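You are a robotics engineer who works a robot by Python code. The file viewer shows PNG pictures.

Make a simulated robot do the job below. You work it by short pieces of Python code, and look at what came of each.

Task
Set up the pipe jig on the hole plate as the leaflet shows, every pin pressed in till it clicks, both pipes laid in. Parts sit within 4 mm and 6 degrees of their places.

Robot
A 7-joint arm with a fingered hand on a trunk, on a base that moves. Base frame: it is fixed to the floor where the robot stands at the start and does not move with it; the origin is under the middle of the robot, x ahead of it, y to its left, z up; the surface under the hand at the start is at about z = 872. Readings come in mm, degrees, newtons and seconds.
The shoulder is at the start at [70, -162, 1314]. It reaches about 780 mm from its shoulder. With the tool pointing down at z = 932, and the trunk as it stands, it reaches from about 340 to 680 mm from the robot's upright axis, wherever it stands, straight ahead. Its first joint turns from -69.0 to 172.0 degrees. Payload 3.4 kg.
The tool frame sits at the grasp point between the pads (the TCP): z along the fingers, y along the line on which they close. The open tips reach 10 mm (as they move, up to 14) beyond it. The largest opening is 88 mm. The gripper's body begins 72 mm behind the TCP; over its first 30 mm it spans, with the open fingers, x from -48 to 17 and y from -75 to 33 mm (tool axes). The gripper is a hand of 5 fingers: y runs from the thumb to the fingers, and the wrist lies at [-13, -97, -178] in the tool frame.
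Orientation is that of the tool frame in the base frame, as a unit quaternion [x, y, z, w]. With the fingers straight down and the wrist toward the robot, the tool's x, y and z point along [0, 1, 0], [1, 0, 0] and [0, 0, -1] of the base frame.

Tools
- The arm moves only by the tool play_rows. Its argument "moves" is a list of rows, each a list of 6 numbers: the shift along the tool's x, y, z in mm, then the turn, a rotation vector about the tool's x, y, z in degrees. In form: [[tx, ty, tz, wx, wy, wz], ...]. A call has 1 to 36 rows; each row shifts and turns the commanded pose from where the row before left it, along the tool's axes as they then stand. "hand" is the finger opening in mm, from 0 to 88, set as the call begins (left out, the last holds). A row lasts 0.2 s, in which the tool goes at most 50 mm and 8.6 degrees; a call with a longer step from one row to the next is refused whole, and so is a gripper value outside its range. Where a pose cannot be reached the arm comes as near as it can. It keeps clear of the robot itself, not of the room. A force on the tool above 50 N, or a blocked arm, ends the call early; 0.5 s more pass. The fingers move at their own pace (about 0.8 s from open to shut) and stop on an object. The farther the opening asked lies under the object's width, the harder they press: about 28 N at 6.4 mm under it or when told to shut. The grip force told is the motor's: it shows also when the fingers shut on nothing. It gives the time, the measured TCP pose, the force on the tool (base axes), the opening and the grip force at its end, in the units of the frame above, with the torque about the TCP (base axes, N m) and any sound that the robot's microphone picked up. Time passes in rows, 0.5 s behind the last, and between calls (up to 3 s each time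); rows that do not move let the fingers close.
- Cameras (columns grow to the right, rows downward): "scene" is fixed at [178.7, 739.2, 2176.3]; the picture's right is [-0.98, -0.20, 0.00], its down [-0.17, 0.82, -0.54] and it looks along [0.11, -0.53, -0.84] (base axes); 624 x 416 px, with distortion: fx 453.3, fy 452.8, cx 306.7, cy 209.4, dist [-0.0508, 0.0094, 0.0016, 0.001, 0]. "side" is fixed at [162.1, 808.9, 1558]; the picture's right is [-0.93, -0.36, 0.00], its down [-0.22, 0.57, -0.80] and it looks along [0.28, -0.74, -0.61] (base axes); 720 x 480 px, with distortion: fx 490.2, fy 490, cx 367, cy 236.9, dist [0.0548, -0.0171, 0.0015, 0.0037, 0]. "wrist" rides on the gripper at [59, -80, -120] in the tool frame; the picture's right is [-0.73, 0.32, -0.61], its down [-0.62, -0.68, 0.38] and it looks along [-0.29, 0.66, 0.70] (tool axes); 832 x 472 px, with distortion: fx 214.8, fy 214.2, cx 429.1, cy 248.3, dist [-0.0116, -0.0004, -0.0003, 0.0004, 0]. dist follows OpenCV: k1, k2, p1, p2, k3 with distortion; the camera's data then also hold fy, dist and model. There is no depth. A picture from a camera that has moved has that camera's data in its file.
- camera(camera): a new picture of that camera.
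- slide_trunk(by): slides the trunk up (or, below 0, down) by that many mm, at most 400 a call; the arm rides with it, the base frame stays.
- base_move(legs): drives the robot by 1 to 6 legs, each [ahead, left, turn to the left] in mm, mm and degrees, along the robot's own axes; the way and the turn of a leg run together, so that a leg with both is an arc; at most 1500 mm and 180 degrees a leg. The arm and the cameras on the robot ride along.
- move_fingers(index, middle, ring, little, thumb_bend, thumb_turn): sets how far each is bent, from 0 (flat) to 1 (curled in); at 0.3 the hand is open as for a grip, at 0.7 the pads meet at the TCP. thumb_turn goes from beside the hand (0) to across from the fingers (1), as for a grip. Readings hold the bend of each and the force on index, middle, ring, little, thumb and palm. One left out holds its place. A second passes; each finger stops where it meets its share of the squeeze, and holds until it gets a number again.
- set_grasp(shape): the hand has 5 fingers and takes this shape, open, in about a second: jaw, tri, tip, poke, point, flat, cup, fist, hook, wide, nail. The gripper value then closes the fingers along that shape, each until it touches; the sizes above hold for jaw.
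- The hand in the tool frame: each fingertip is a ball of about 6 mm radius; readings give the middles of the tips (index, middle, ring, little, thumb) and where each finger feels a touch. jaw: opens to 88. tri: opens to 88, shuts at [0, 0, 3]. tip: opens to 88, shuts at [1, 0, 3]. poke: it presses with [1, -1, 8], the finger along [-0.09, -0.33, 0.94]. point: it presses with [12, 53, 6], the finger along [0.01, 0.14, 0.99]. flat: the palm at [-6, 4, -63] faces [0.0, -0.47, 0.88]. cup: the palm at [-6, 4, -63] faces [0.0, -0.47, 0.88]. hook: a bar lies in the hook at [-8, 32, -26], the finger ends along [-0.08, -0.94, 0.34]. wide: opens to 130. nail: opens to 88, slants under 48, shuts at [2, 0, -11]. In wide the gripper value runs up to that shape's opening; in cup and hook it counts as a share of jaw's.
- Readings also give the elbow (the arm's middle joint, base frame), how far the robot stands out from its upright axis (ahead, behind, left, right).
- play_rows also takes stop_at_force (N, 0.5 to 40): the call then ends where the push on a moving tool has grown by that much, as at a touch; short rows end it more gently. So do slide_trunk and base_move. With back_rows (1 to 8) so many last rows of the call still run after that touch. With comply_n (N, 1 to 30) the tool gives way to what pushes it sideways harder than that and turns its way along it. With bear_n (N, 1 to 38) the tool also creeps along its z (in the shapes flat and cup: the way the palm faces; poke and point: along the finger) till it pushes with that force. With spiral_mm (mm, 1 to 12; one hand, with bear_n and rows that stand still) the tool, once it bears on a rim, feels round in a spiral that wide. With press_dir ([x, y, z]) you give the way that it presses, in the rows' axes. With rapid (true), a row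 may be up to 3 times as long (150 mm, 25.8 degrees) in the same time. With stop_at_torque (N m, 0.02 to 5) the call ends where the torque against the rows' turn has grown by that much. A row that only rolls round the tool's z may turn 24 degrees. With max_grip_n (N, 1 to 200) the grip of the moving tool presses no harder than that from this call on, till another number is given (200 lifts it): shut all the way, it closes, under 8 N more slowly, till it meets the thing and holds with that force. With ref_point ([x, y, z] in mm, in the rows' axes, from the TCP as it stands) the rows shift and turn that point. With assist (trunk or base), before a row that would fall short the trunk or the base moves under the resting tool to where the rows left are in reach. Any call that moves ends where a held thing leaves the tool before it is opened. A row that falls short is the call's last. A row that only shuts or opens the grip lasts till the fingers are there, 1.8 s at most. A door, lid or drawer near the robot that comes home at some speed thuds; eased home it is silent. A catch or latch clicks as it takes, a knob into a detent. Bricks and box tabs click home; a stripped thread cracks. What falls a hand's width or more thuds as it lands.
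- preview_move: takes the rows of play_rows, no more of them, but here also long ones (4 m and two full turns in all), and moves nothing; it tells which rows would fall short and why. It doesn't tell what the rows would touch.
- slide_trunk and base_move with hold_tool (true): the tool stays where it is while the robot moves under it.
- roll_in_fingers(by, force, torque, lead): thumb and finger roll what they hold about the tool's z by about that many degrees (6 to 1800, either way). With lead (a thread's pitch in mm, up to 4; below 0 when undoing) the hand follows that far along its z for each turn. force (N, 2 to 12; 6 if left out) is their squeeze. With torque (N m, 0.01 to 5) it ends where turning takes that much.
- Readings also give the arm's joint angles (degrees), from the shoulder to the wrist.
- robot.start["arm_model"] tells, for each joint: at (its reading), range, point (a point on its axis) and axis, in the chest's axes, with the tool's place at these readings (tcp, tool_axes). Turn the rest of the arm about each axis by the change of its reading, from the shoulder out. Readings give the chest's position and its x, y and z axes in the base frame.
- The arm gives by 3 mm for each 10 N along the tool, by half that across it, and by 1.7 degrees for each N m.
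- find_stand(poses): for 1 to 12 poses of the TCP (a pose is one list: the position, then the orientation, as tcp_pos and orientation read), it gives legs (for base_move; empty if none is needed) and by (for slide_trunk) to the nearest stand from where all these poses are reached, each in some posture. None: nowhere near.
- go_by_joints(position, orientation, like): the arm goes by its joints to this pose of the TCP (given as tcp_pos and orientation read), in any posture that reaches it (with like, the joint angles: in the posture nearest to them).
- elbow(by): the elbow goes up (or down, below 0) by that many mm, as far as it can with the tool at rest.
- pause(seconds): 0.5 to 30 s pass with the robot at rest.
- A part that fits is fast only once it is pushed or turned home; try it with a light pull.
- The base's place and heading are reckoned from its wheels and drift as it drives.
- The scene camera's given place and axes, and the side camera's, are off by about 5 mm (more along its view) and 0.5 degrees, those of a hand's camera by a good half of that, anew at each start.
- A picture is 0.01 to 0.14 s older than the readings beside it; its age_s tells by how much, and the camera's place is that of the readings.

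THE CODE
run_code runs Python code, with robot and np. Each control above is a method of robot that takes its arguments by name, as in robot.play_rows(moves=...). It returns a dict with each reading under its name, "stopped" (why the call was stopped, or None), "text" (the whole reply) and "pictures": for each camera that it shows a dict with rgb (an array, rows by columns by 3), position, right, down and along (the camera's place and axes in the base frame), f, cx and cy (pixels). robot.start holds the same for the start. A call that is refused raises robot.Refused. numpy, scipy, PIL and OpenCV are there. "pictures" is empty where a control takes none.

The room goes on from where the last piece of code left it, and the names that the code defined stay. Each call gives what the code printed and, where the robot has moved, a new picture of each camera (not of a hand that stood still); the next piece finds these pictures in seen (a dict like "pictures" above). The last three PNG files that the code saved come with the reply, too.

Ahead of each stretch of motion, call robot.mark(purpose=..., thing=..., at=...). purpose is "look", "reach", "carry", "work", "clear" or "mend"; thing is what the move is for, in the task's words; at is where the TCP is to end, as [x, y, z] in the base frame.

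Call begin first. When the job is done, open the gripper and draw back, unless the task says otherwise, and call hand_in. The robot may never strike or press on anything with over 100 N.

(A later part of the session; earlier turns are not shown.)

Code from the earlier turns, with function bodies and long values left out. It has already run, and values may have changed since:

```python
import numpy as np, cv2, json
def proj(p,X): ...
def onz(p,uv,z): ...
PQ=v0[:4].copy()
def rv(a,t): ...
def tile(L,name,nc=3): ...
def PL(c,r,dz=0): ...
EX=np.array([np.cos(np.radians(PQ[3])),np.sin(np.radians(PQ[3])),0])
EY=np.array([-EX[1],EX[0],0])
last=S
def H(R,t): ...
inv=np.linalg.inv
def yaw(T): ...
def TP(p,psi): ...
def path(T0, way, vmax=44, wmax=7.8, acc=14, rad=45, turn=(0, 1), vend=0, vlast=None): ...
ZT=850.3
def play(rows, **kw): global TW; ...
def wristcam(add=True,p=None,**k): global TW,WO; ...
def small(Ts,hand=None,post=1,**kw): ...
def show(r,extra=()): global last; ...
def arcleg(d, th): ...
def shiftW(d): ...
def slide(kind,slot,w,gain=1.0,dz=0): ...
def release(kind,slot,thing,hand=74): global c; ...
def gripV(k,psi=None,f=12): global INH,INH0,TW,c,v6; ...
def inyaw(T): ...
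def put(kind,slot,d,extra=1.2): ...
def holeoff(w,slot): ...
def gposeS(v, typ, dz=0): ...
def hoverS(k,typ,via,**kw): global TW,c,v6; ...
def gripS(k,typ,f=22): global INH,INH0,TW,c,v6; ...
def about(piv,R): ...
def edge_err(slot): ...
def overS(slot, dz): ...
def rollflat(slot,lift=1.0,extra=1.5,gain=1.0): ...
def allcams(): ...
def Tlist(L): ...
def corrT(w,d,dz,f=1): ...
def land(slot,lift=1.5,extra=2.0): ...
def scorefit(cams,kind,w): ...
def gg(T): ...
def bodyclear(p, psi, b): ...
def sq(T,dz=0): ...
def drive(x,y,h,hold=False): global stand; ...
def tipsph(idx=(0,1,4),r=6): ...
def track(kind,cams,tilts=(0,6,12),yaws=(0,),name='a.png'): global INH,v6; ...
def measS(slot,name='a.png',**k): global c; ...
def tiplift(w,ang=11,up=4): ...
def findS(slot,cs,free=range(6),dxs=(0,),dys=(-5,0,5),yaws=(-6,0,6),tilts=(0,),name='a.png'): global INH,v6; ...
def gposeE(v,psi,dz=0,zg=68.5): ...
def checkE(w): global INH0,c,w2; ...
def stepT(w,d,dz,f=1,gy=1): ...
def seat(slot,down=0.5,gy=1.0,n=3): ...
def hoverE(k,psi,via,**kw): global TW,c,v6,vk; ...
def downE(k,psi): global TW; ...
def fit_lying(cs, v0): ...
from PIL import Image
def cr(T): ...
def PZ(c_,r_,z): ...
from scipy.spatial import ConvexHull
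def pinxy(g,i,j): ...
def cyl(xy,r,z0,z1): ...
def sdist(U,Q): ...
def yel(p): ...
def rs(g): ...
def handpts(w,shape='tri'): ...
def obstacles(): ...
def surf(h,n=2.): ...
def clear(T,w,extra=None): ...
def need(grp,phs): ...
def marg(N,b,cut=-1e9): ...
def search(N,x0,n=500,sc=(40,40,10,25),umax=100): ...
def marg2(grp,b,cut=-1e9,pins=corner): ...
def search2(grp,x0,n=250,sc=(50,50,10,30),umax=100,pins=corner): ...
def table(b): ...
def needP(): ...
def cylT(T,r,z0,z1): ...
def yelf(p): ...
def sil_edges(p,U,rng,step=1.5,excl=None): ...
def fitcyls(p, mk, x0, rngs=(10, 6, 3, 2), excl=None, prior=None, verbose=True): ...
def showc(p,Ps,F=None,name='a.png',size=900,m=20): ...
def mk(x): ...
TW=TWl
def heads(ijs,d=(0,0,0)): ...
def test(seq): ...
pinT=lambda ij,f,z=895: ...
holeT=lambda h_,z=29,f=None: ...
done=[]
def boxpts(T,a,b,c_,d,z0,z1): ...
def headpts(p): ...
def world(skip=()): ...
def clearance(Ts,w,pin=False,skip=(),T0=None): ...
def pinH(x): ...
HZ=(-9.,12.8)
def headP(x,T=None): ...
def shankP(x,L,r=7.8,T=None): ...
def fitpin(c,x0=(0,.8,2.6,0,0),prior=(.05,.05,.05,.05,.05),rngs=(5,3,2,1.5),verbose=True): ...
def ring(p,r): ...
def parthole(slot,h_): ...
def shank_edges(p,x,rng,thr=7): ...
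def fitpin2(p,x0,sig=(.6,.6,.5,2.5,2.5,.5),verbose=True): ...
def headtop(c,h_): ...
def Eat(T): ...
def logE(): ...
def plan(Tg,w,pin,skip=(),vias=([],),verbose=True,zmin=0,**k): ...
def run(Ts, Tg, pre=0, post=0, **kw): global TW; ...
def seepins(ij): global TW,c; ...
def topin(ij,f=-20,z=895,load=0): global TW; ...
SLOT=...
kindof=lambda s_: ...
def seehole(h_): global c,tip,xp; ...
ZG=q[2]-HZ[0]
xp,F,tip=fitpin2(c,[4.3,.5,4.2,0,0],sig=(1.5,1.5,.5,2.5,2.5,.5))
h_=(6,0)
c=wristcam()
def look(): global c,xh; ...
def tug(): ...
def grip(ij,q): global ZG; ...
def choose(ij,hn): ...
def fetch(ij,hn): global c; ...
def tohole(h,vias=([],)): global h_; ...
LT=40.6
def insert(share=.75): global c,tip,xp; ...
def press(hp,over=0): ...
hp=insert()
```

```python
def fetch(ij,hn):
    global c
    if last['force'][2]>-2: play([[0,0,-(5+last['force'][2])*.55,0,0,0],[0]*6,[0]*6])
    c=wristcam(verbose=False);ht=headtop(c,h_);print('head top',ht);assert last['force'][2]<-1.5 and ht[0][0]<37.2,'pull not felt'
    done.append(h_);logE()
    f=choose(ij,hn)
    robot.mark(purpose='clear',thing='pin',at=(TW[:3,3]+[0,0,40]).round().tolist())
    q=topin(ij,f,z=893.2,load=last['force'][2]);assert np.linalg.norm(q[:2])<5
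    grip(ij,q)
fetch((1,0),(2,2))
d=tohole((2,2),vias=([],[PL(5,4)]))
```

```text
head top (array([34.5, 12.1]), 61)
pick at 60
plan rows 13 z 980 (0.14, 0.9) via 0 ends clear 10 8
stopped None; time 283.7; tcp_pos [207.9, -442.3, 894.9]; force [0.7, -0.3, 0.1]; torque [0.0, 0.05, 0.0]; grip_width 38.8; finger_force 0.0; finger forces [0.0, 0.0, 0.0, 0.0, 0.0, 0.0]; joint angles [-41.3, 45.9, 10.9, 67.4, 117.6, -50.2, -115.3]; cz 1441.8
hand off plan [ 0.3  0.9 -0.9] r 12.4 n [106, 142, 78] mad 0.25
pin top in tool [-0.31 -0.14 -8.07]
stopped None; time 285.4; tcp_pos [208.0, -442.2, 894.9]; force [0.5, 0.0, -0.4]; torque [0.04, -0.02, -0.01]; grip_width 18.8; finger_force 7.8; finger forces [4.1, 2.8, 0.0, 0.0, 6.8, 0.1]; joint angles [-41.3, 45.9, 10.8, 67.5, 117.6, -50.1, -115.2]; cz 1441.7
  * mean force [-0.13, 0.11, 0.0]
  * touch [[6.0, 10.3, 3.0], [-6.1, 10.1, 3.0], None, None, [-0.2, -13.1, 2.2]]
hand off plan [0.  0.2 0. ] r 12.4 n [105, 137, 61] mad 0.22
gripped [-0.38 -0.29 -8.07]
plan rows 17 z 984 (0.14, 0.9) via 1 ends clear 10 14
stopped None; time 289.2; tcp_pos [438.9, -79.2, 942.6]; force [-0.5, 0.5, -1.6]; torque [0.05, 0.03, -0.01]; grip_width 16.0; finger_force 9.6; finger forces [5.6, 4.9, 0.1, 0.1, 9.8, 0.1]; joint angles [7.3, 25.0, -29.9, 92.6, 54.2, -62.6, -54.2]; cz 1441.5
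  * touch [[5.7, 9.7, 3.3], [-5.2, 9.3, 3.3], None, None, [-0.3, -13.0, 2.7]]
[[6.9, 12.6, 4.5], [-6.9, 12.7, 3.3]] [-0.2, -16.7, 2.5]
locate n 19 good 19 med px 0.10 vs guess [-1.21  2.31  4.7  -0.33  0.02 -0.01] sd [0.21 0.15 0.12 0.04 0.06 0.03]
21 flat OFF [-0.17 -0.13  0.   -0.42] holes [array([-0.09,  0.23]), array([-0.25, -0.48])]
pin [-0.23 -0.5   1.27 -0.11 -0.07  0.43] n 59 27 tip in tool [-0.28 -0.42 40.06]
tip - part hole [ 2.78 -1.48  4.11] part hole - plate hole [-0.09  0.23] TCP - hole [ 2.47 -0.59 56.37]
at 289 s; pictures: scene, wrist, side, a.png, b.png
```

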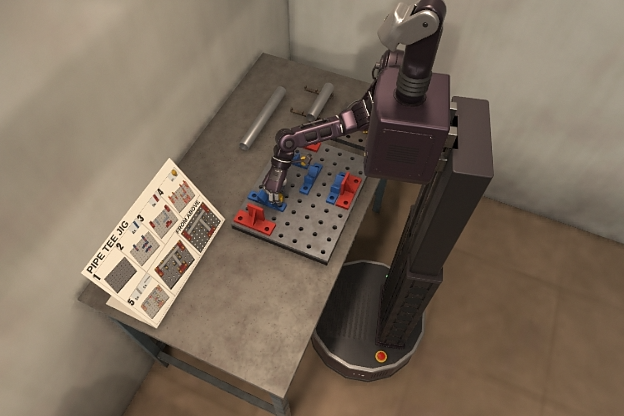

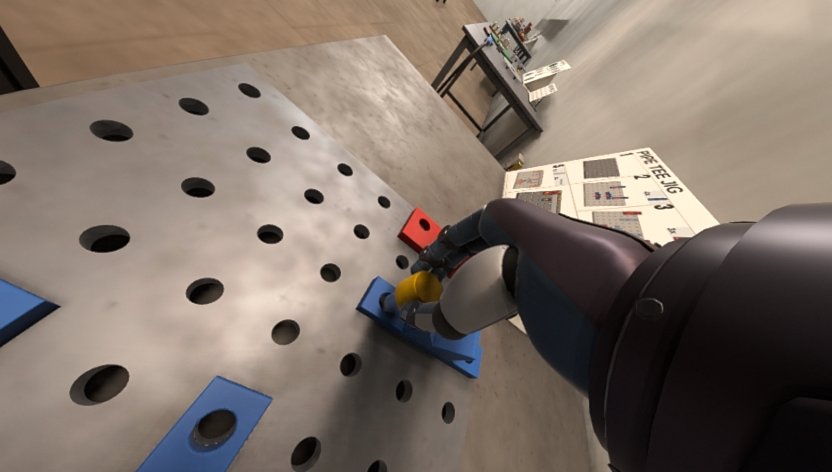

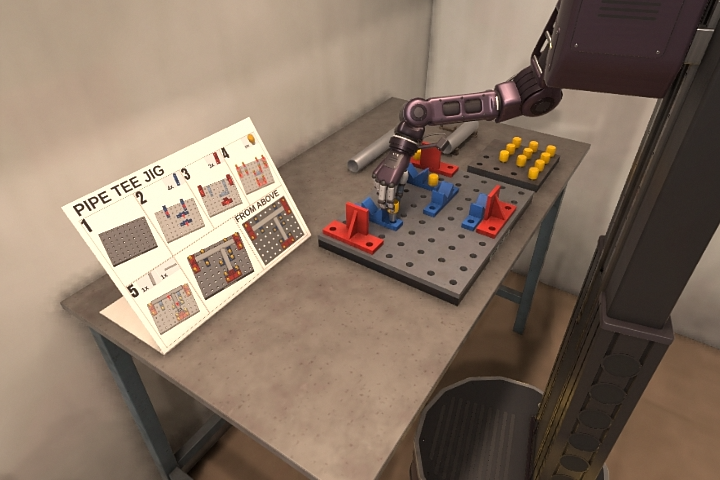

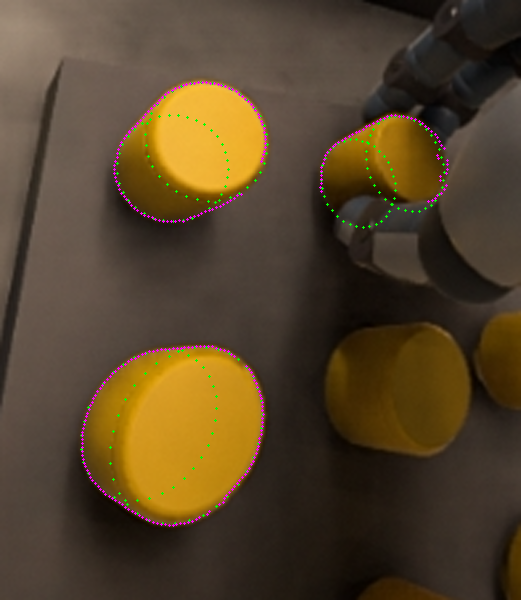

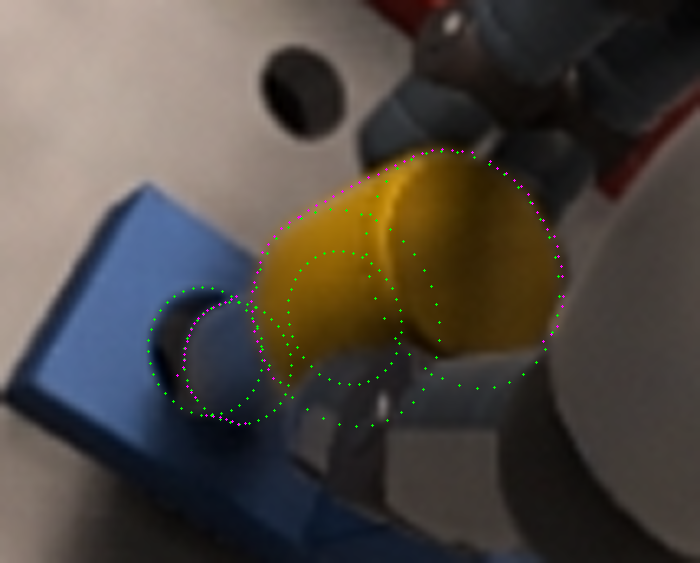

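```python
def tohole(h,vias=([],)):
    global h_
    h_=h
    Tg=H(np.eye(3),np.r_[(parthole(SLOT[h_],h_)-PL(*h_))[:2]*.7,0])@holeT(h_,63.5+ZG)@H(np.eye(3),[0,-.3,0])
    robot.mark(purpose='carry',thing='pin',at=holeT(h_)[:3,3].round().tolist())
    run(plan(Tg,22,True,vias=vias),Tg,post=1)
    return seehole(h_)
hp=insert()
press(hp)
fetch((2,1),(2,0))
d=tohole((2,0),vias=([],[PL(4,1.5)]))
```

```text
pin [-0.19 -0.59  1.13 -0.15 -0.06  0.43] n 59 27 tip in tool [-0.24 -0.49 39.93]
aim [-2.69  1.48  0.  ] tip height 14.8
stopped None; time 291.3; tcp_pos [434.3, -75.3, 930.4]; force [0.0, -0.9, 1.1]; torque [-0.02, -0.01, 0.01]; grip_width 16.1; finger_force 9.8; finger forces [5.4, 5.0, 0.1, 0.0, 10.3, 0.0]; joint angles [6.8, 24.4, -30.4, 90.9, 53.9, -60.9, -55.4]; cz 1441.5
  * touch [[5.9, 8.9, 4.7], [-5.8, 10.4, 3.2], None, None, [-0.6, -13.8, 2.2]]
head over hole [-1.09  0.88 45.47]
stopped None; time 293.2; tcp_pos [434.6, -76.4, 909.4]; force [-1.7, -1.8, 18.0]; torque [0.02, -0.02, -0.03]; grip_width 15.0; finger_force 19.9; finger forces [12.7, 12.3, 0.0, 0.1, 23.3, 0.0]; joint angles [7.4, 23.1, -31.0, 85.1, 55.4, -57.5, -59.8]; cz 1441.7
  * touch [[5.1, 9.9, 3.5], [-7.6, 9.6, 4.2], None, None, [-0.9, -12.9, 1.7]]
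  * heard snap
  (pose from readings) [-2.01 -1.32  8.28]
stopped None; time 294.3; tcp_pos [435.1, -77.0, 911.9]; force [-0.8, 0.6, -7.4]; torque [0.05, 0.01, 0.0]; grip_width 14.0; finger_force 20.1; finger forces [11.0, 10.7, 0.1, 0.0, 17.5, 0.1]; joint angles [7.1, 23.6, -31.0, 86.5, 55.0, -58.3, -58.6]; cz 1441.5
  * touch [[4.5, 10.2, 4.1], [-6.9, 10.7, 3.8], None, None, [0.4, -13.3, 1.9]]
  (pose from readings) [  0.6   -0.59 -10.22]
head top (array([35. , 12.4]), 42)
pick at 75
plan rows 17 z 948 (0.14, 0.9) via 0 ends clear 5 11
stopped None; time 300.5; tcp_pos [244.6, -503.1, 895.5]; force [1.0, 0.7, -0.1]; torque [-0.01, 0.02, -0.03]; grip_width 38.4; finger_force 0.0; finger forces [0.1, 0.0, 0.1, 0.0, 0.0, 0.0]; joint angles [-10.5, 49.4, 4.1, 31.4, 105.9, -75.3, -135.0]; cz 1442.8
hand off plan [-0.  -1.5  0.9] r 12.4 n [95, 123, 73] mad 0.23
pin top in tool [ 0.76  2.03 -6.31]
stopped None; time 302.2; tcp_pos [243.8, -503.0, 896.2]; force [0.2, -0.8, -0.1]; torque [0.0, 0.0, 0.01]; grip_width 16.0; finger_force 7.3; finger forces [4.4, 2.4, 0.1, 0.1, 7.3, 0.0]; joint angles [-11.2, 49.4, 4.4, 32.5, 106.1, -75.0, -134.4]; cz 1442.8
  * mean force [-0.12, 0.31, 0.11]
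  * touch [[6.1, 9.3, 3.9], [-6.5, 10.0, 2.8], None, None, [0.1, -14.0, 2.5]]
hand off plan [0.  0.3 0. ] r 12.4 n [94, 126, 40] mad 0.20
gripped [ 0.08  0.65 -6.26]
plan rows 18 z 988 (0.14, 0.9) via 0 ends clear 8 19
stopped None; time 306.7; tcp_pos [534.2, -99.3, 951.3]; force [0.5, -0.2, -1.0]; torque [0.0, -0.02, -0.01]; grip_width 15.5; finger_force 9.8; finger forces [6.3, 4.0, 0.0, 0.0, 9.9, 0.2]; joint angles [21.8, 24.7, -34.2, 76.4, 58.6, -55.9, -47.7]; cz 1440.3
  * touch [[6.8, 9.8, 4.0], [-4.4, 9.7, 2.8], None, None, [0.7, -13.3, 3.7]]
locate n 13 good 13 med px 0.07 vs guess [ 0.81  0.67  1.27  0.1  -0.11 -0.18] sd [0.23 0.21 0.24 0.05 0.09 0.04]
21 flat OFF [-0.31  0.07  0.   -0.51] holes [array([-0.21,  0.5 ]), array([-0.4 , -0.37])]
pin [-0.51 -0.57  2.89 -0.68  0.4   0.31] n 50 32 tip in tool [-0.24 -0.11 41.69]
tip - part hole [ 1.58 -0.29 11.66] part hole - plate hole [-0.4  -0.37] TCP - hole [ 1.02 -0.42 65.55]
at 307 s; pictures: scene, wrist, side, a.png, b.png
```

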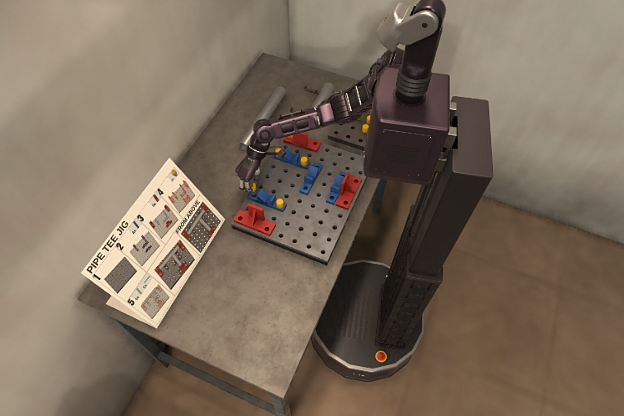

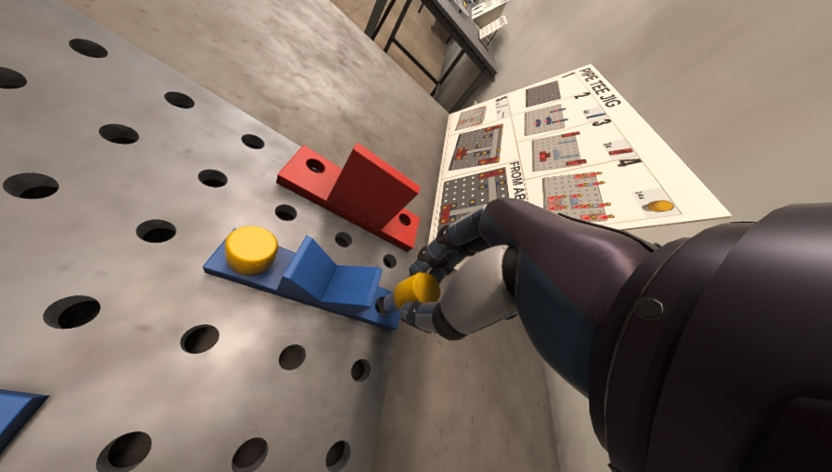

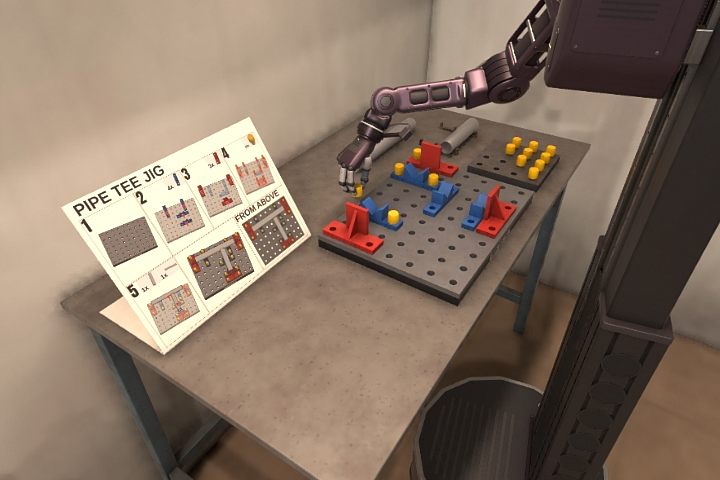

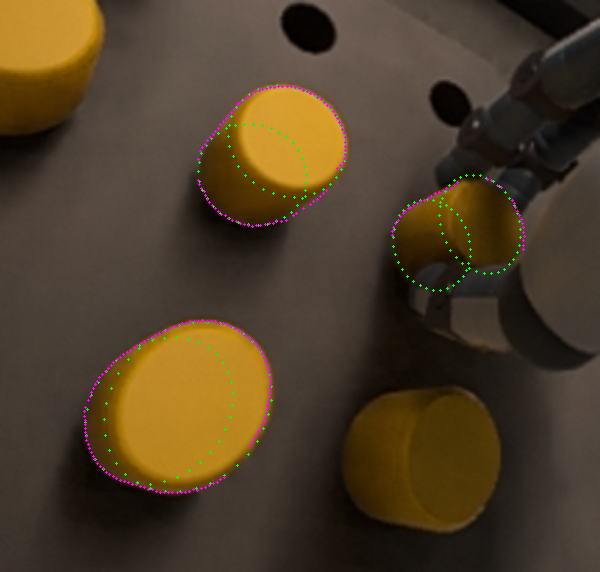

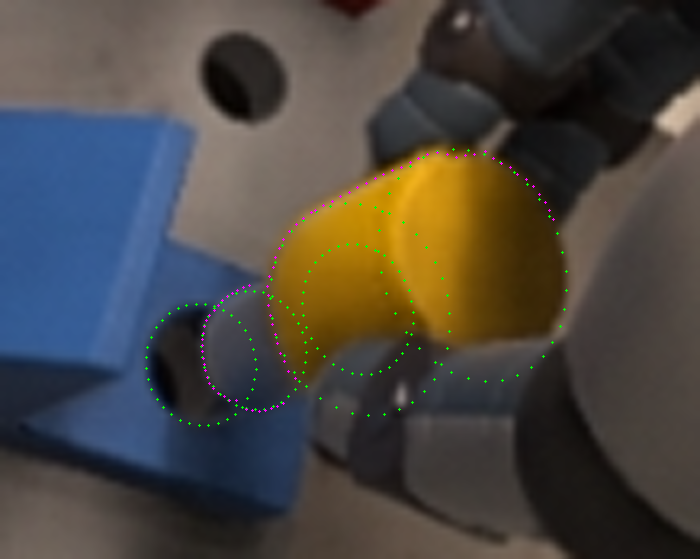

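```python
hp=insert()
press(hp)
fetch((1,1),(0,0))
d=tohole((0,0),vias=([],[PL(2,-.2)],[PL(3,-.3)]))
```

```text
pin [-0.53 -0.62  2.84 -0.71  0.46  0.32] n 50 32 tip in tool [-0.21 -0.14 41.64]
aim [-1.44  0.4   0.  ] tip height 22.2
stopped None; time 308.1; tcp_pos [533.5, -97.4, 933.1]; force [-0.1, 0.3, -0.6]; torque [-0.03, -0.01, -0.03]; grip_width 15.7; finger_force 10.0; finger forces [6.5, 3.8, 0.0, 0.0, 10.1, 0.0]; joint angles [21.8, 23.2, -34.6, 72.0, 59.4, -53.4, -51.1]; cz 1440.3
  * touch [[7.0, 8.9, 4.3], [-4.9, 10.4, 3.4], None, None, [0.8, -14.8, 2.9]]
head over hole [ 0.43 -0.44 47.26]
stopped None; time 310.1; tcp_pos [534.4, -97.0, 912.0]; force [-1.4, -2.2, 18.0]; torque [-0.02, 0.07, 0.01]; grip_width 14.1; finger_force 19.9; finger forces [11.4, 9.1, 0.0, 0.0, 23.3, 0.0]; joint angles [22.4, 20.8, -34.7, 64.9, 61.5, -50.2, -56.7]; cz 1441.1
  * touch [[7.0, 8.3, 3.8], [-5.1, 8.8, 2.5], None, None, [1.2, -13.5, 2.1]]
  * heard snap
  (pose from readings) [-0.48  0.3   8.97]
stopped None; time 311.4; tcp_pos [532.5, -97.5, 913.5]; force [-1.5, 0.6, -6.6]; torque [0.01, 0.02, 0.05]; grip_width 13.9; finger_force 19.9; finger forces [16.5, 11.8, 0.1, 0.0, 20.2, 0.0]; joint angles [22.0, 21.5, -34.8, 66.9, 60.8, -51.0, -55.0]; cz 1441.5
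  * touch [[3.8, 9.0, 4.2], [-6.0, 10.3, 2.3], None, None, [0.3, -13.7, 2.1]]
  (pose from readings) [ -1.83  -0.5  -11.22]
head top (array([34.6, 12.1]), 27)
pick at 75
plan rows 18 z 949 (0.14, 0.9) via 0 ends clear 10 2
stopped None; time 317.8; tcp_pos [195.2, -492.1, 894.3]; force [0.3, 0.9, 0.4]; torque [0.01, 0.02, 0.01]; grip_width 38.9; finger_force 0.0; finger forces [0.1, 0.0, 0.0, 0.1, 0.0, 0.1]; joint angles [-26.6, 49.6, 6.6, 43.3, 115.2, -70.0, -135.4]; cz 1441.6
hand off plan [-1.   0.9 -1.4] r 12.4 n [73, 99, 131, 79] mad 0.30
pin top in tool [-1.17  0.34 -8.58]
stopped None; time 319.5; tcp_pos [197.3, -491.6, 895.8]; force [0.8, 0.2, -0.3]; torque [-0.01, -0.01, -0.01]; grip_width 18.2; finger_force 9.7; finger forces [5.3, 4.7, 0.0, 0.0, 10.0, 0.1]; joint angles [-27.1, 49.8, 6.9, 44.2, 115.3, -69.8, -134.8]; cz 1441.6
  * mean force [0.01, 0.3, 0.3]
  * touch [[5.3, 10.9, 3.5], [-5.6, 11.2, 3.7], None, None, [1.2, -11.9, 1.7]]
hand off plan [0.5 0.7 0.1] r 12.5 n [85, 98, 131, 51] mad 0.31
gripped [ 0.05 -0.25 -6.28]
plan rows 21 z 982 (0.14, 0.9) via 1 ends clear 9 13
stopped stopped in row 8: the held thing left the tool; the commanded pose is now the measured one; time 321.5; tcp_pos [268.0, -407.4, 985.9]; force [1.1, -0.3, -0.9]; torque [-0.01, -0.03, -0.02]; grip_width 0.0; finger_force 0.2; finger forces [0.0, 0.0, 0.1, 0.0, 0.0, 0.0]; joint angles [-52.2, 62.4, 14.3, 91.2, 116.3, -48.7, -102.4]; cz 1440.8
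  * stopped in row 8 the held thing left the tool; the commanded pose is now the measured one
Traceback (most recent call last):
  File "code152", line 4, in <module>
    d=tohole((0,0),vias=([],[PL(2,-.2)],[PL(3,-.3)]))
  File "code151", line 6, in tohole
    run(plan(Tg,22,True,vias=vias),Tg,post=1)
    ~~~^^^^^^^^^^^^^^^^^^^^^^^^^^^^^^^^^^^^^^
  File "code135", line 37, in run
    if r['stopped']: TW=WO@tcpO(r);raise RuntimeError(r['stopped'])
                                   ^^^^^^^^^^^^^^^^^^^^^^^^^^^^^^^^
RuntimeError: stopped in row 8: the held thing left the tool; the commanded pose is now the measured one
at 322 s; pictures: scene, wrist, side, a.png
```

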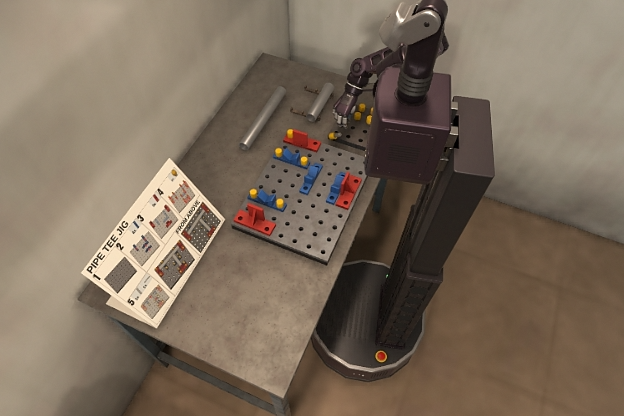

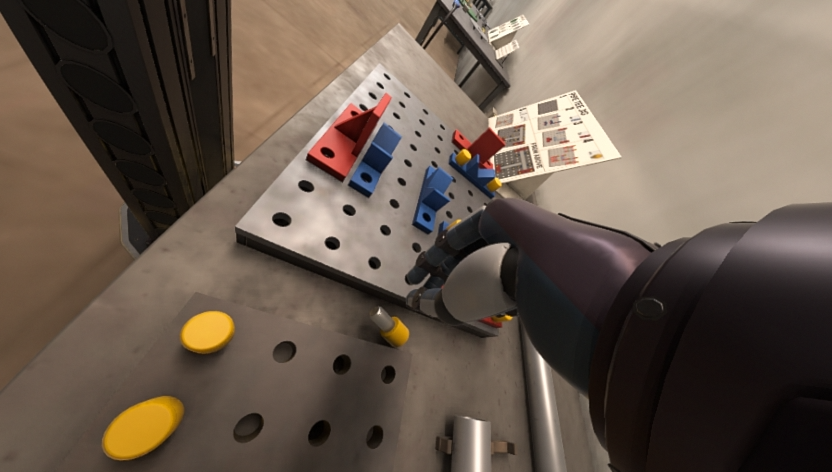

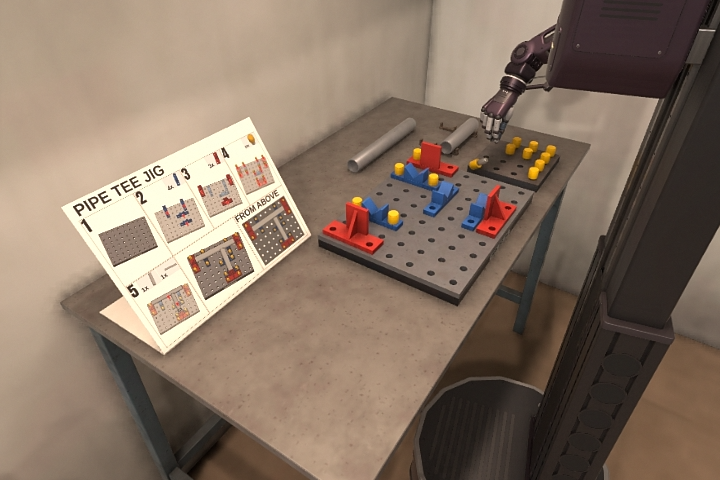

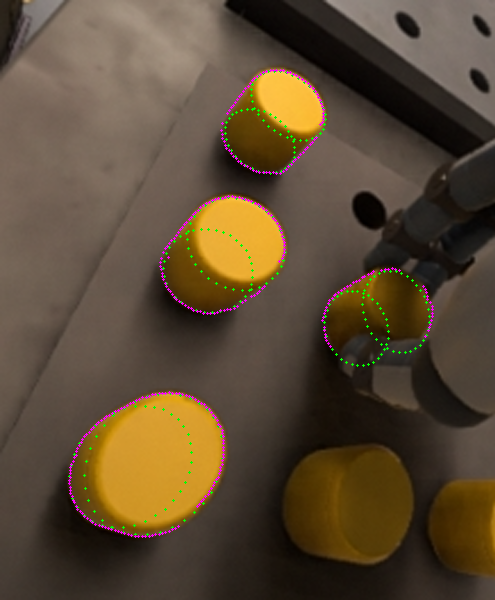

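```python
c=wristcam();print(TW[:3,3],yaw(TW))
cs=allcams()
Image.fromarray(cv2.resize(np.ascontiguousarray(c['rgb'][260:420,310:480]),None,fx=6,fy=6,interpolation=cv2.INTER_CUBIC)).save('a.png')
ims=[]
for p in cs[1:]:
    u=proj(p,np.array([[300,-440,870.]]))[0].astype(int)
    ims.append(cv2.resize(np.ascontiguousarray(p['rgb'][u[1]-35:u[1]+35,u[0]-40:u[0]+40]),None,fx=10,fy=10,interpolation=cv2.INTER_CUBIC))
tile(ims,'b.png')
```

```text
locate n 18 good 18 med px 0.05 vs guess [-0.99  1.51  1.45 -0.08  0.2   0.08] sd [0.4  0.25 0.26 0.04 0.07 0.05]
[ 268.32 -404.7   983.85] 64.13883713558327
at 322 s; pictures: a.png, b.png
```

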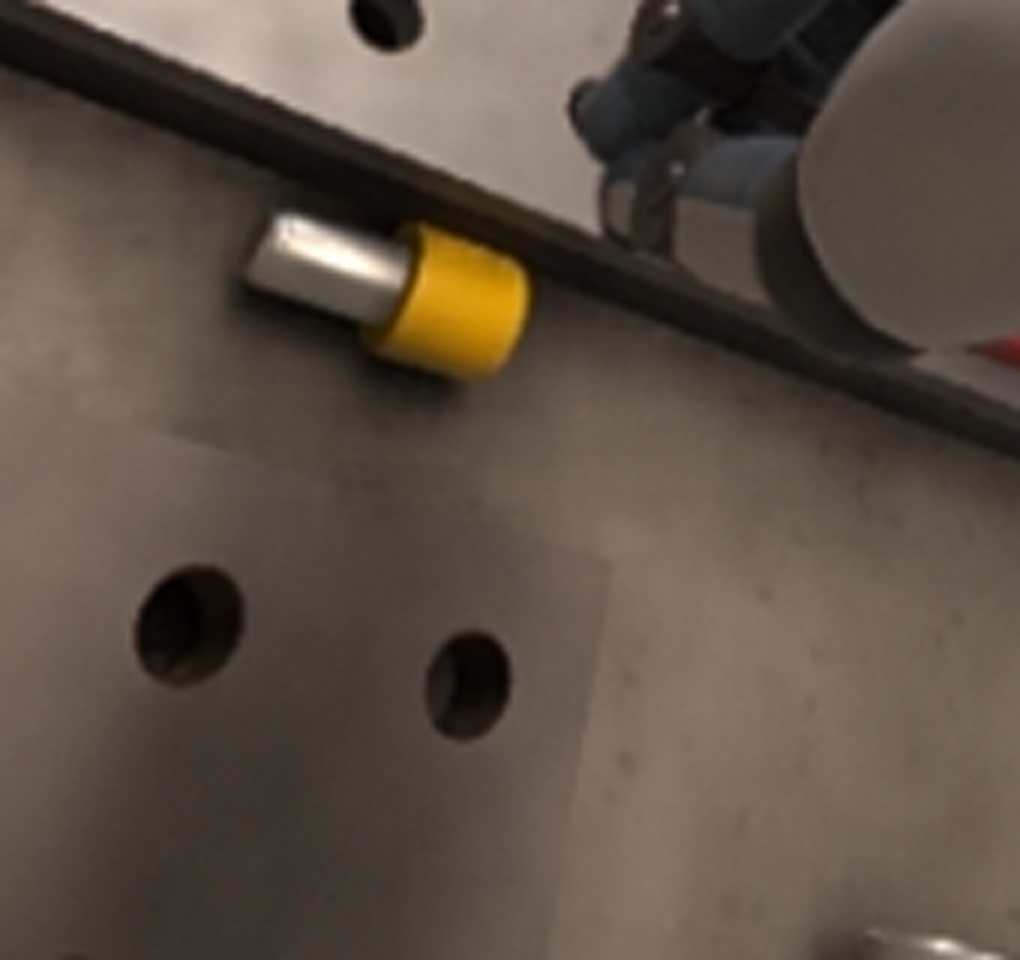

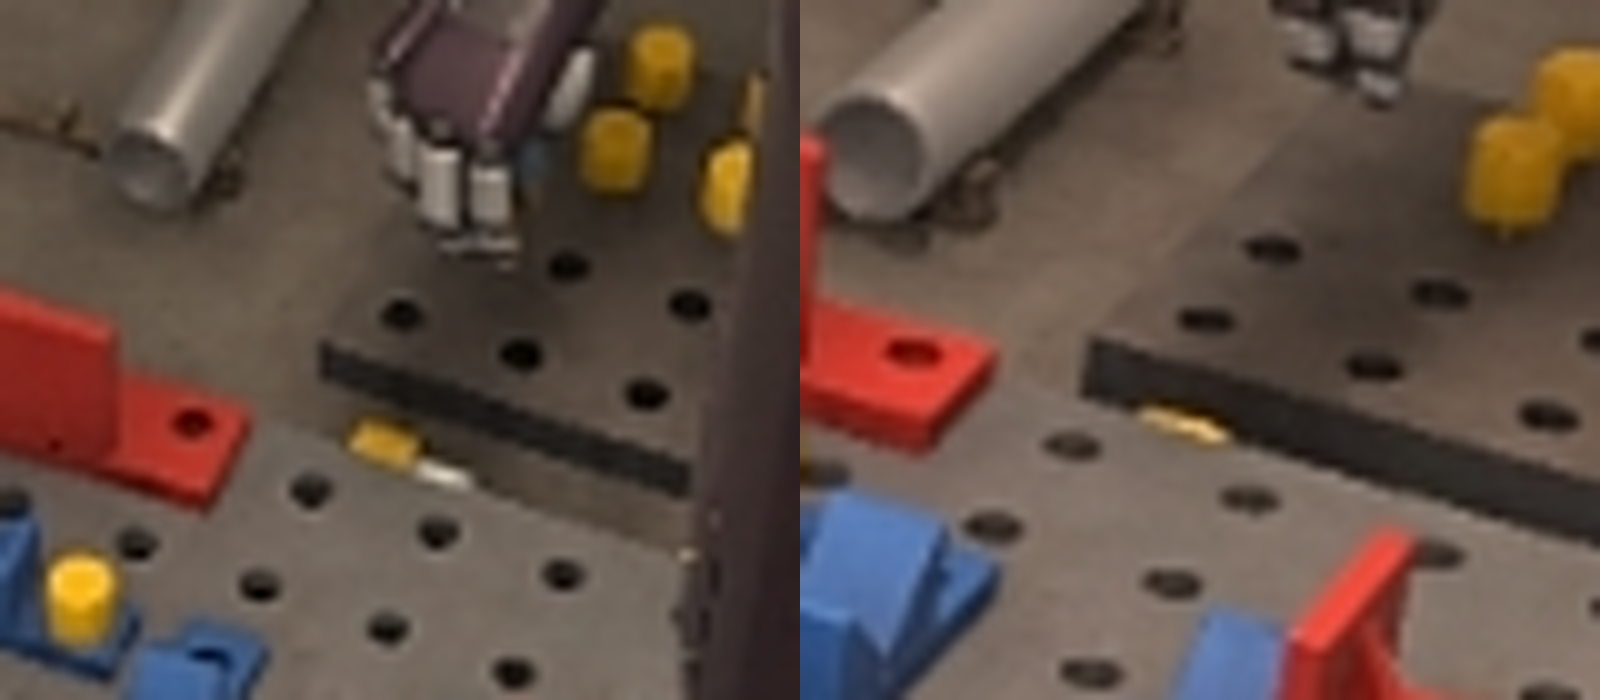

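```python
def lyH(x):  # origin at the grip level on the axis; z toward the tip; x[3] heading of the tip, x[4] dip
    a,b=np.radians(x[3:5]);z=np.array([np.cos(a)*np.cos(b),np.sin(a)*np.cos(b),-np.sin(b)]);y=np.array([-np.sin(a),np.cos(a),0]);return H(np.c_[np.cross(y,z),y,z],x[:3])
u0=onz(c,np.array([[310+460/6,260+300/6]]),ZT+12.3)[0];print(u0)
def mkl(x): return [cylT(lyH(np.r_[x[:2],ZT+12.3+12.8*np.sin(np.radians(x[3])),x[2:4]]),x[4],*HZ)]
x,F,s=fitcyls(c,mkl,np.r_[u0[:2],168,3,12.3],rngs=(6,4,3,2),prior=np.array([0,0,0,.02,1]));print(np.sqrt(np.diag(inv(s.jac.T@s.jac)))*.2)
xl=np.r_[x[:2],ZT+12.3+12.8*np.sin(np.radians(x[3])),x[2:4]];TL=lyH(xl)
uv_=lambda P:np.array([(P-PQ[:3])@EX,(P-PQ[:3])@EY,P[2]])
print('grip pt uv',uv_(TL[:3,3]),'tip',uv_((TL@[0,0,40.6,1])[:3]))
for nm,px,z in[('plate top',(480,212),PQ[2]),('plate top',(0,0),PQ[2]),('plate top',(1020,420),PQ[2]),('plate foot',(0,58),ZT),('plate foot',(1020,462),ZT),('holder',(200,442),872),('holder corner',(612,562),872),('holder',(548,950),872)]:
    print(nm,uv_(onz(c,np.array([[310+(px[0]+.5)/6-.5,260+(px[1]+.5)/6-.5]]),z)[0]))
tile([showc(p,mkl(x)+[cylT(TL,7.6,13.8,40.6)],name=None,size=700,m=10) for p in cs[:2]],'a.png')
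```

```text
[ 305.35 -392.43  862.6 ]
fit [ 305.06 -395.04  161.72   19.93   11.88] n [39] mad 0.18
[0.34 0.32 1.56 3.39 0.06]
grip pt uv [  -9.12 -242.68  866.96] tip [ -47.07 -238.6   853.12]
plate top [ -20.46 -230.11  884.67]
plate top [-110.94 -227.45  884.67]
plate top [ 131.45 -227.89  884.67]
plate foot [-105.39 -223.11  850.3 ]
plate foot [ 170.82 -224.62  850.3 ]
holder [ -52.88 -279.77  872.  ]
holder corner [  30.23 -280.44  872.  ]
holder [  30.58 -340.35  872.  ]
at 322 s; pictures: a.png
```

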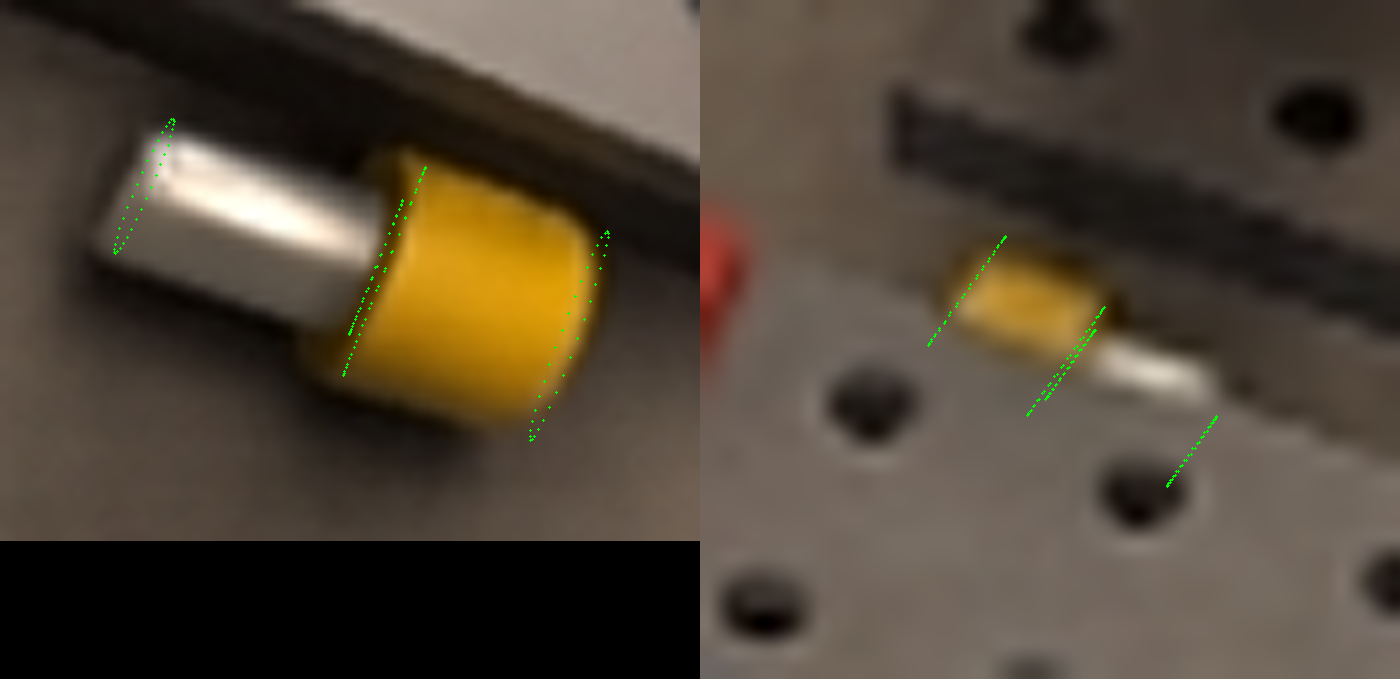

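```python
ims=[]
def hullP(p,P):
    U=proj(p,P);V=P[ConvexHull(U).vertices];V=np.vstack([V,V[:1]]);return np.vstack([np.linspace(a,b,max(2,int(np.linalg.norm(b-a)*2))) for a,b in zip(V[:-1],V[1:])])
for dip in(0,9.3):
    f_=lambda x:lyH(np.r_[x[:2],ZT+12.3+13.5*np.sin(np.radians(dip)),x[2],dip])
    x,F,s=fitcyls(c,lambda x:[cylT(f_(x),12.3,*HZ)],np.r_[u0[:2],166],rngs=(6,4,3,2),prior=np.array([0,0,.05]))
    TL=f_(x);print(dip,uv_(TL[:3,3]),uv_((TL@[0,0,40.6,1])[:3]))
    ims+=[showc(p,[hullP(p,cylT(TL,12.3,*HZ)),hullP(p,cylT(TL,7.6,13.8,40.6))],F if p is c else None,name=None,size=600,m=8) for p in cs[:2]]
tile(ims[:2],'a.png');tile(ims[2:],'b.png')
```

```text
fit [ 303.36 -393.32  169.79] n [43] mad 0.19
0 [ -11.14 -241.36  862.6 ] [ -51.71 -242.73  862.6 ]
fit [ 303.7  -394.38  165.07] n [40] mad 0.22
9.3 [ -10.58 -242.32  864.78] [ -50.6  -240.37  858.22]
at 322 s; pictures: a.png, b.png
```

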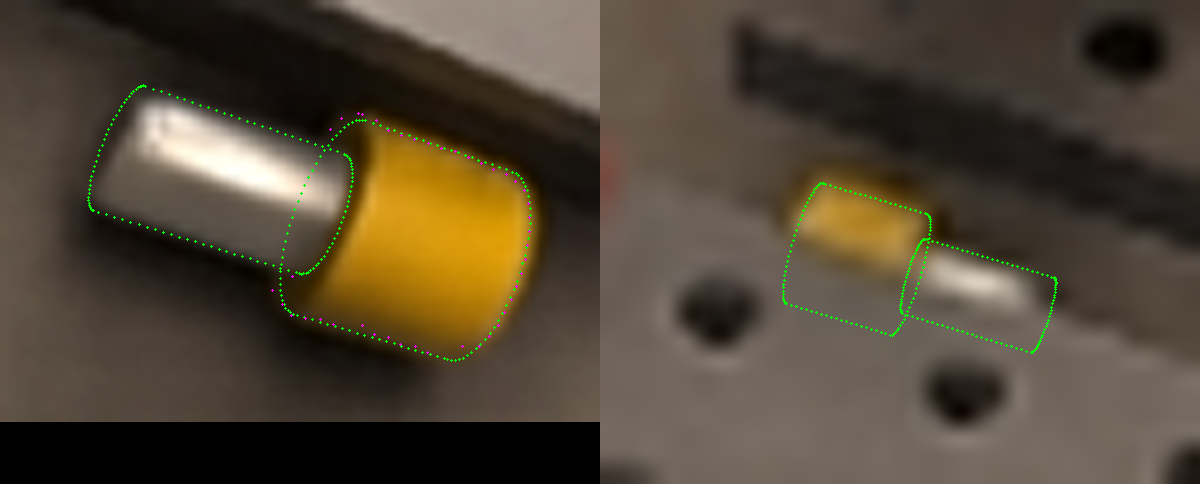

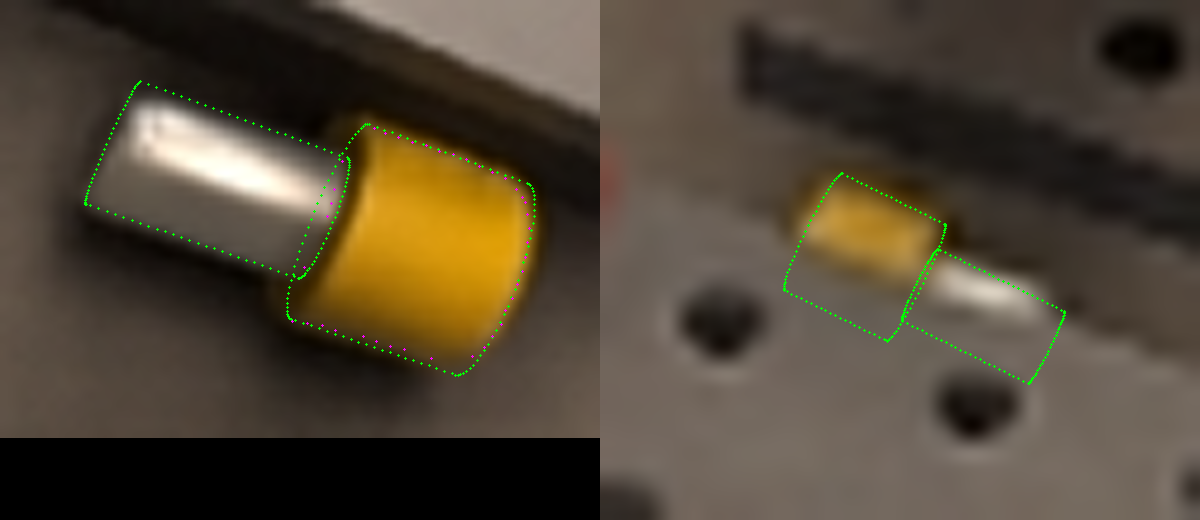

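```python
UV=lambda u,v,z: PQ[:3]*[1,1,0]+u*EX*[1,1,0]+v*EY*[1,1,0]+[0,0,z]
LEAN=H(rv([0,1,0],np.radians(6)),np.zeros(3))
Tq=TP(UV(-26.2,-243.6,ZT+15),-12.14)@LEAN;Th=H(np.eye(3),[0,0,36])@Tq
T2=TP(UV(82,-272,ZT+15.5),77.86)
print(test([Th,Tq,Th,H(np.eye(3),[0,0,25])@TP(UV(67,-272,ZT+15),-12.14),TP(UV(67,-272,ZT+15),-12.14),H(np.eye(3),[0,0,40])@T2,T2,H(np.eye(3),[0,0,110])@T2,holeT((6,3),80),holeT((6,3),20)]))
print(test([Th,Tq,Th,H(np.eye(3),[0,0,25])@TP(UV(67,-272,ZT+15),-12.14),TP(UV(67,-272,ZT+15),-12.14),H(np.eye(3),[0,0,40])@T2,T2,H(np.eye(3),[0,0,110])@T2,holeT((8,2),80),holeT((8,2),20)]))
```

```text
(20, 'row 13, 14 (row 13: the arm is stretched; short by 36.0 mm and 0.0 degrees; another posture of the arm reaches the last pose; with assist the robot looks for a place from which the rows are in reach)')
(20, 'row 13, 14 (row 13: the arm is stretched; short by 36.0 mm and 0.0 degrees; another posture of the arm reaches the last pose; with assist the robot looks for a place from which the rows are in reach)')
at 322 s; pictures: scene, wrist, side
```

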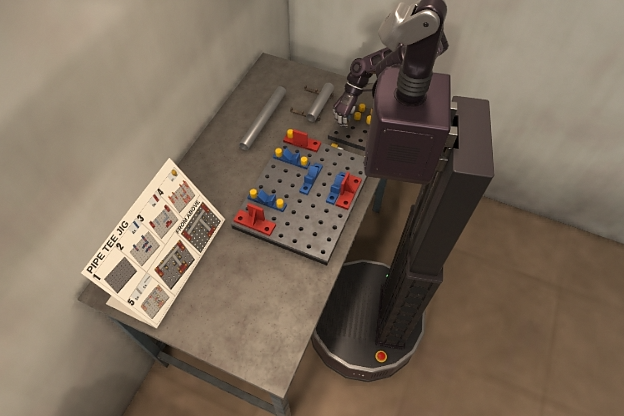

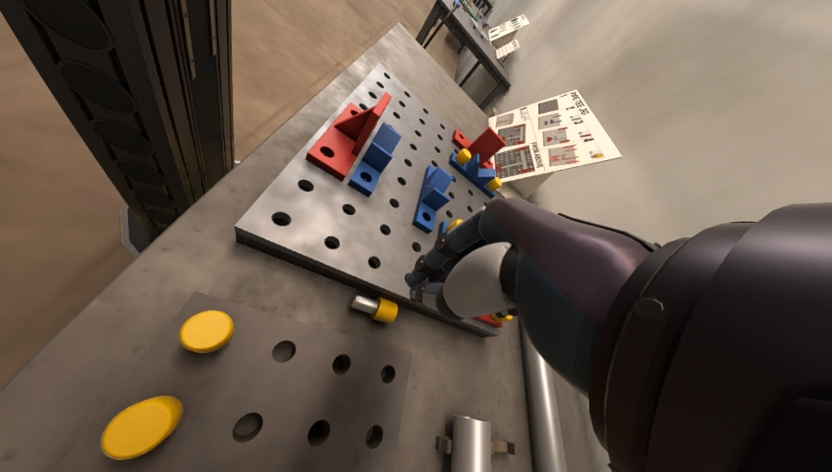

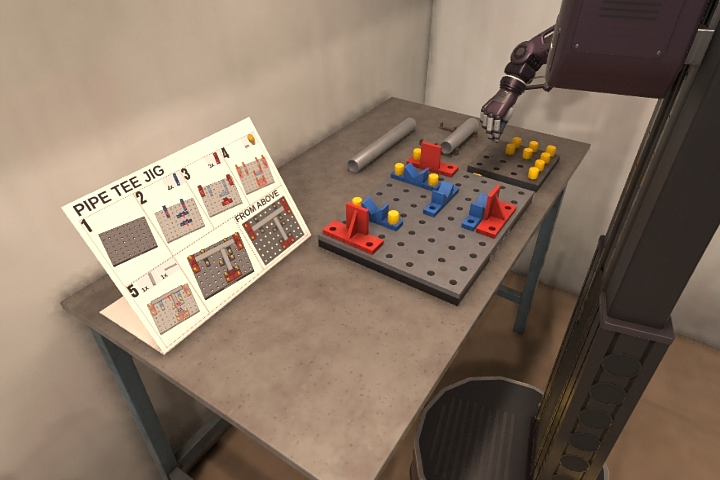

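```python
Tp=TP(UV(-62,-175,PQ[2]+15.5),-12.14);up=lambda T,z:H(np.eye(3),[0,0,z])@T
T2=TP(UV(-42,-175,PQ[2]+15.5),77.86)
for hn in[(6,3),(6,5),(8,2)]:
    print(hn,test([Th,Tq,up(Tq,55),up(Tp,15),Tp,up(Tp,30),up(T2,30),T2,up(T2,60),holeT(hn,75),holeT(hn,20)]))
```

```text
(6, 3) (19, None)
(6, 5) (19, None)
(8, 2) (19, None)
at 322 s; pictures: scene, wrist, side
```

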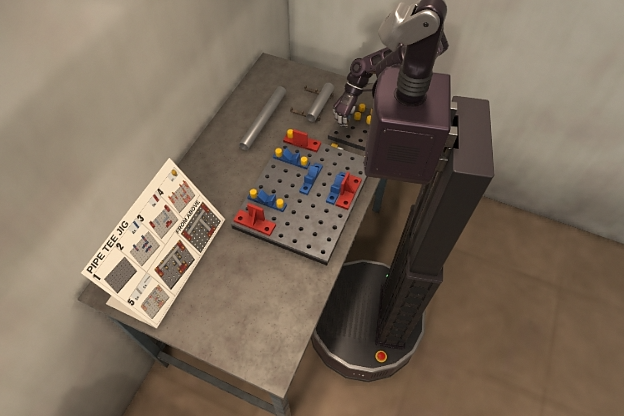

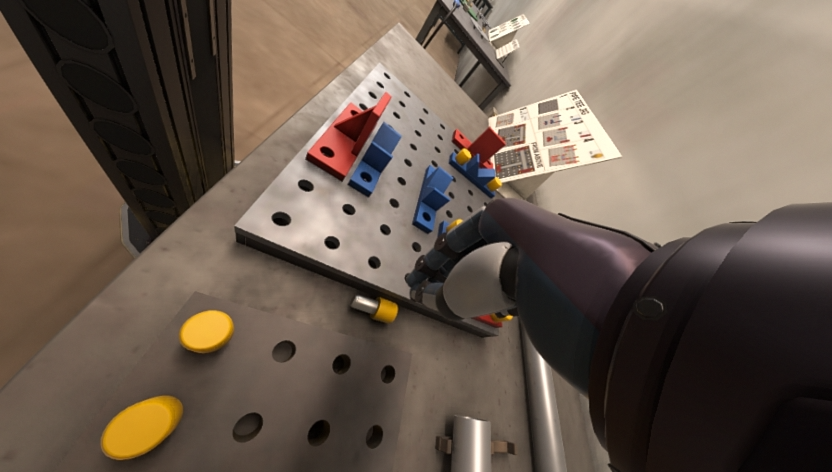

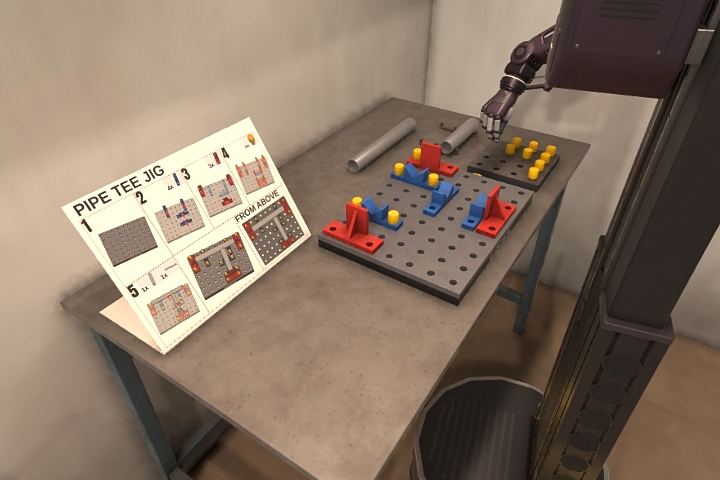

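```python
robot.mark(purpose='mend',thing='pin',at=Tq[:3,3].round().tolist())
r=robot.set_grasp(shape='tip');show(r)
run(path(TW,[Th[:3,3]+[0,0,25],Th],rad=25,turn=(0,.85)),Th,hand=64)
c=wristcam();print(uv_(TW[:3,3]),yaw(TW),TW[:3,2],last['fingertips']);logE()
f_=lambda x:lyH(np.r_[x[:2],ZT+12.3,x[2],0]);xl=np.array([303.36,-393.32,168.])
TL=f_(xl)
showc(c,[hullP(c,cylT(TL,12.3,*HZ)),hullP(c,cylT(TL,7.6,13.8,40.6)),tipsph((0,4))],size=800,m=20)
```

```text
stopped None; time 322.9; tcp_pos [267.8, -407.6, 985.1]; force [-0.1, -0.5, -0.4]; torque [0.01, 0.0, -0.01]; grip_width 74.6; finger_force 0.0; finger forces [0.0, 0.0, 0.1, 0.0, 0.0, 0.1]; joint angles [-52.2, 62.4, 14.4, 91.1, 116.3, -48.7, -102.5]; cz 1441.3
stopped None; time 326.2; tcp_pos [288.4, -395.8, 900.3]; force [-0.2, 0.3, -0.1]; torque [-0.04, 0.02, 0.02]; grip_width 65.8; finger_force 0.0; finger forces [0.1, 0.0, 0.0, 0.0, 0.0, 0.1]; joint angles [-36.5, 64.3, -27.5, 93.2, 133.6, 19.5, -53.3]; cz 1440.1
locate n 13 good 13 med px 0.14 vs guess [-1.97  0.09  0.16 -0.03 -0.03  0.27] sd [0.15 0.11 0.14 0.03 0.05 0.03]
[ -26.89 -242.    899.99] -12.334393461038871 [ 0.02  0.11 -0.99] [[0.4, 38.3, 4.1], [-7.4, -2.3, -40.6], [-20.8, -5.9, -47.3], [-29.6, -7.0, -51.8], [-0.5, -39.5, 2.5]]
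at 326 s; pictures: scene, wrist, side, a.png
```

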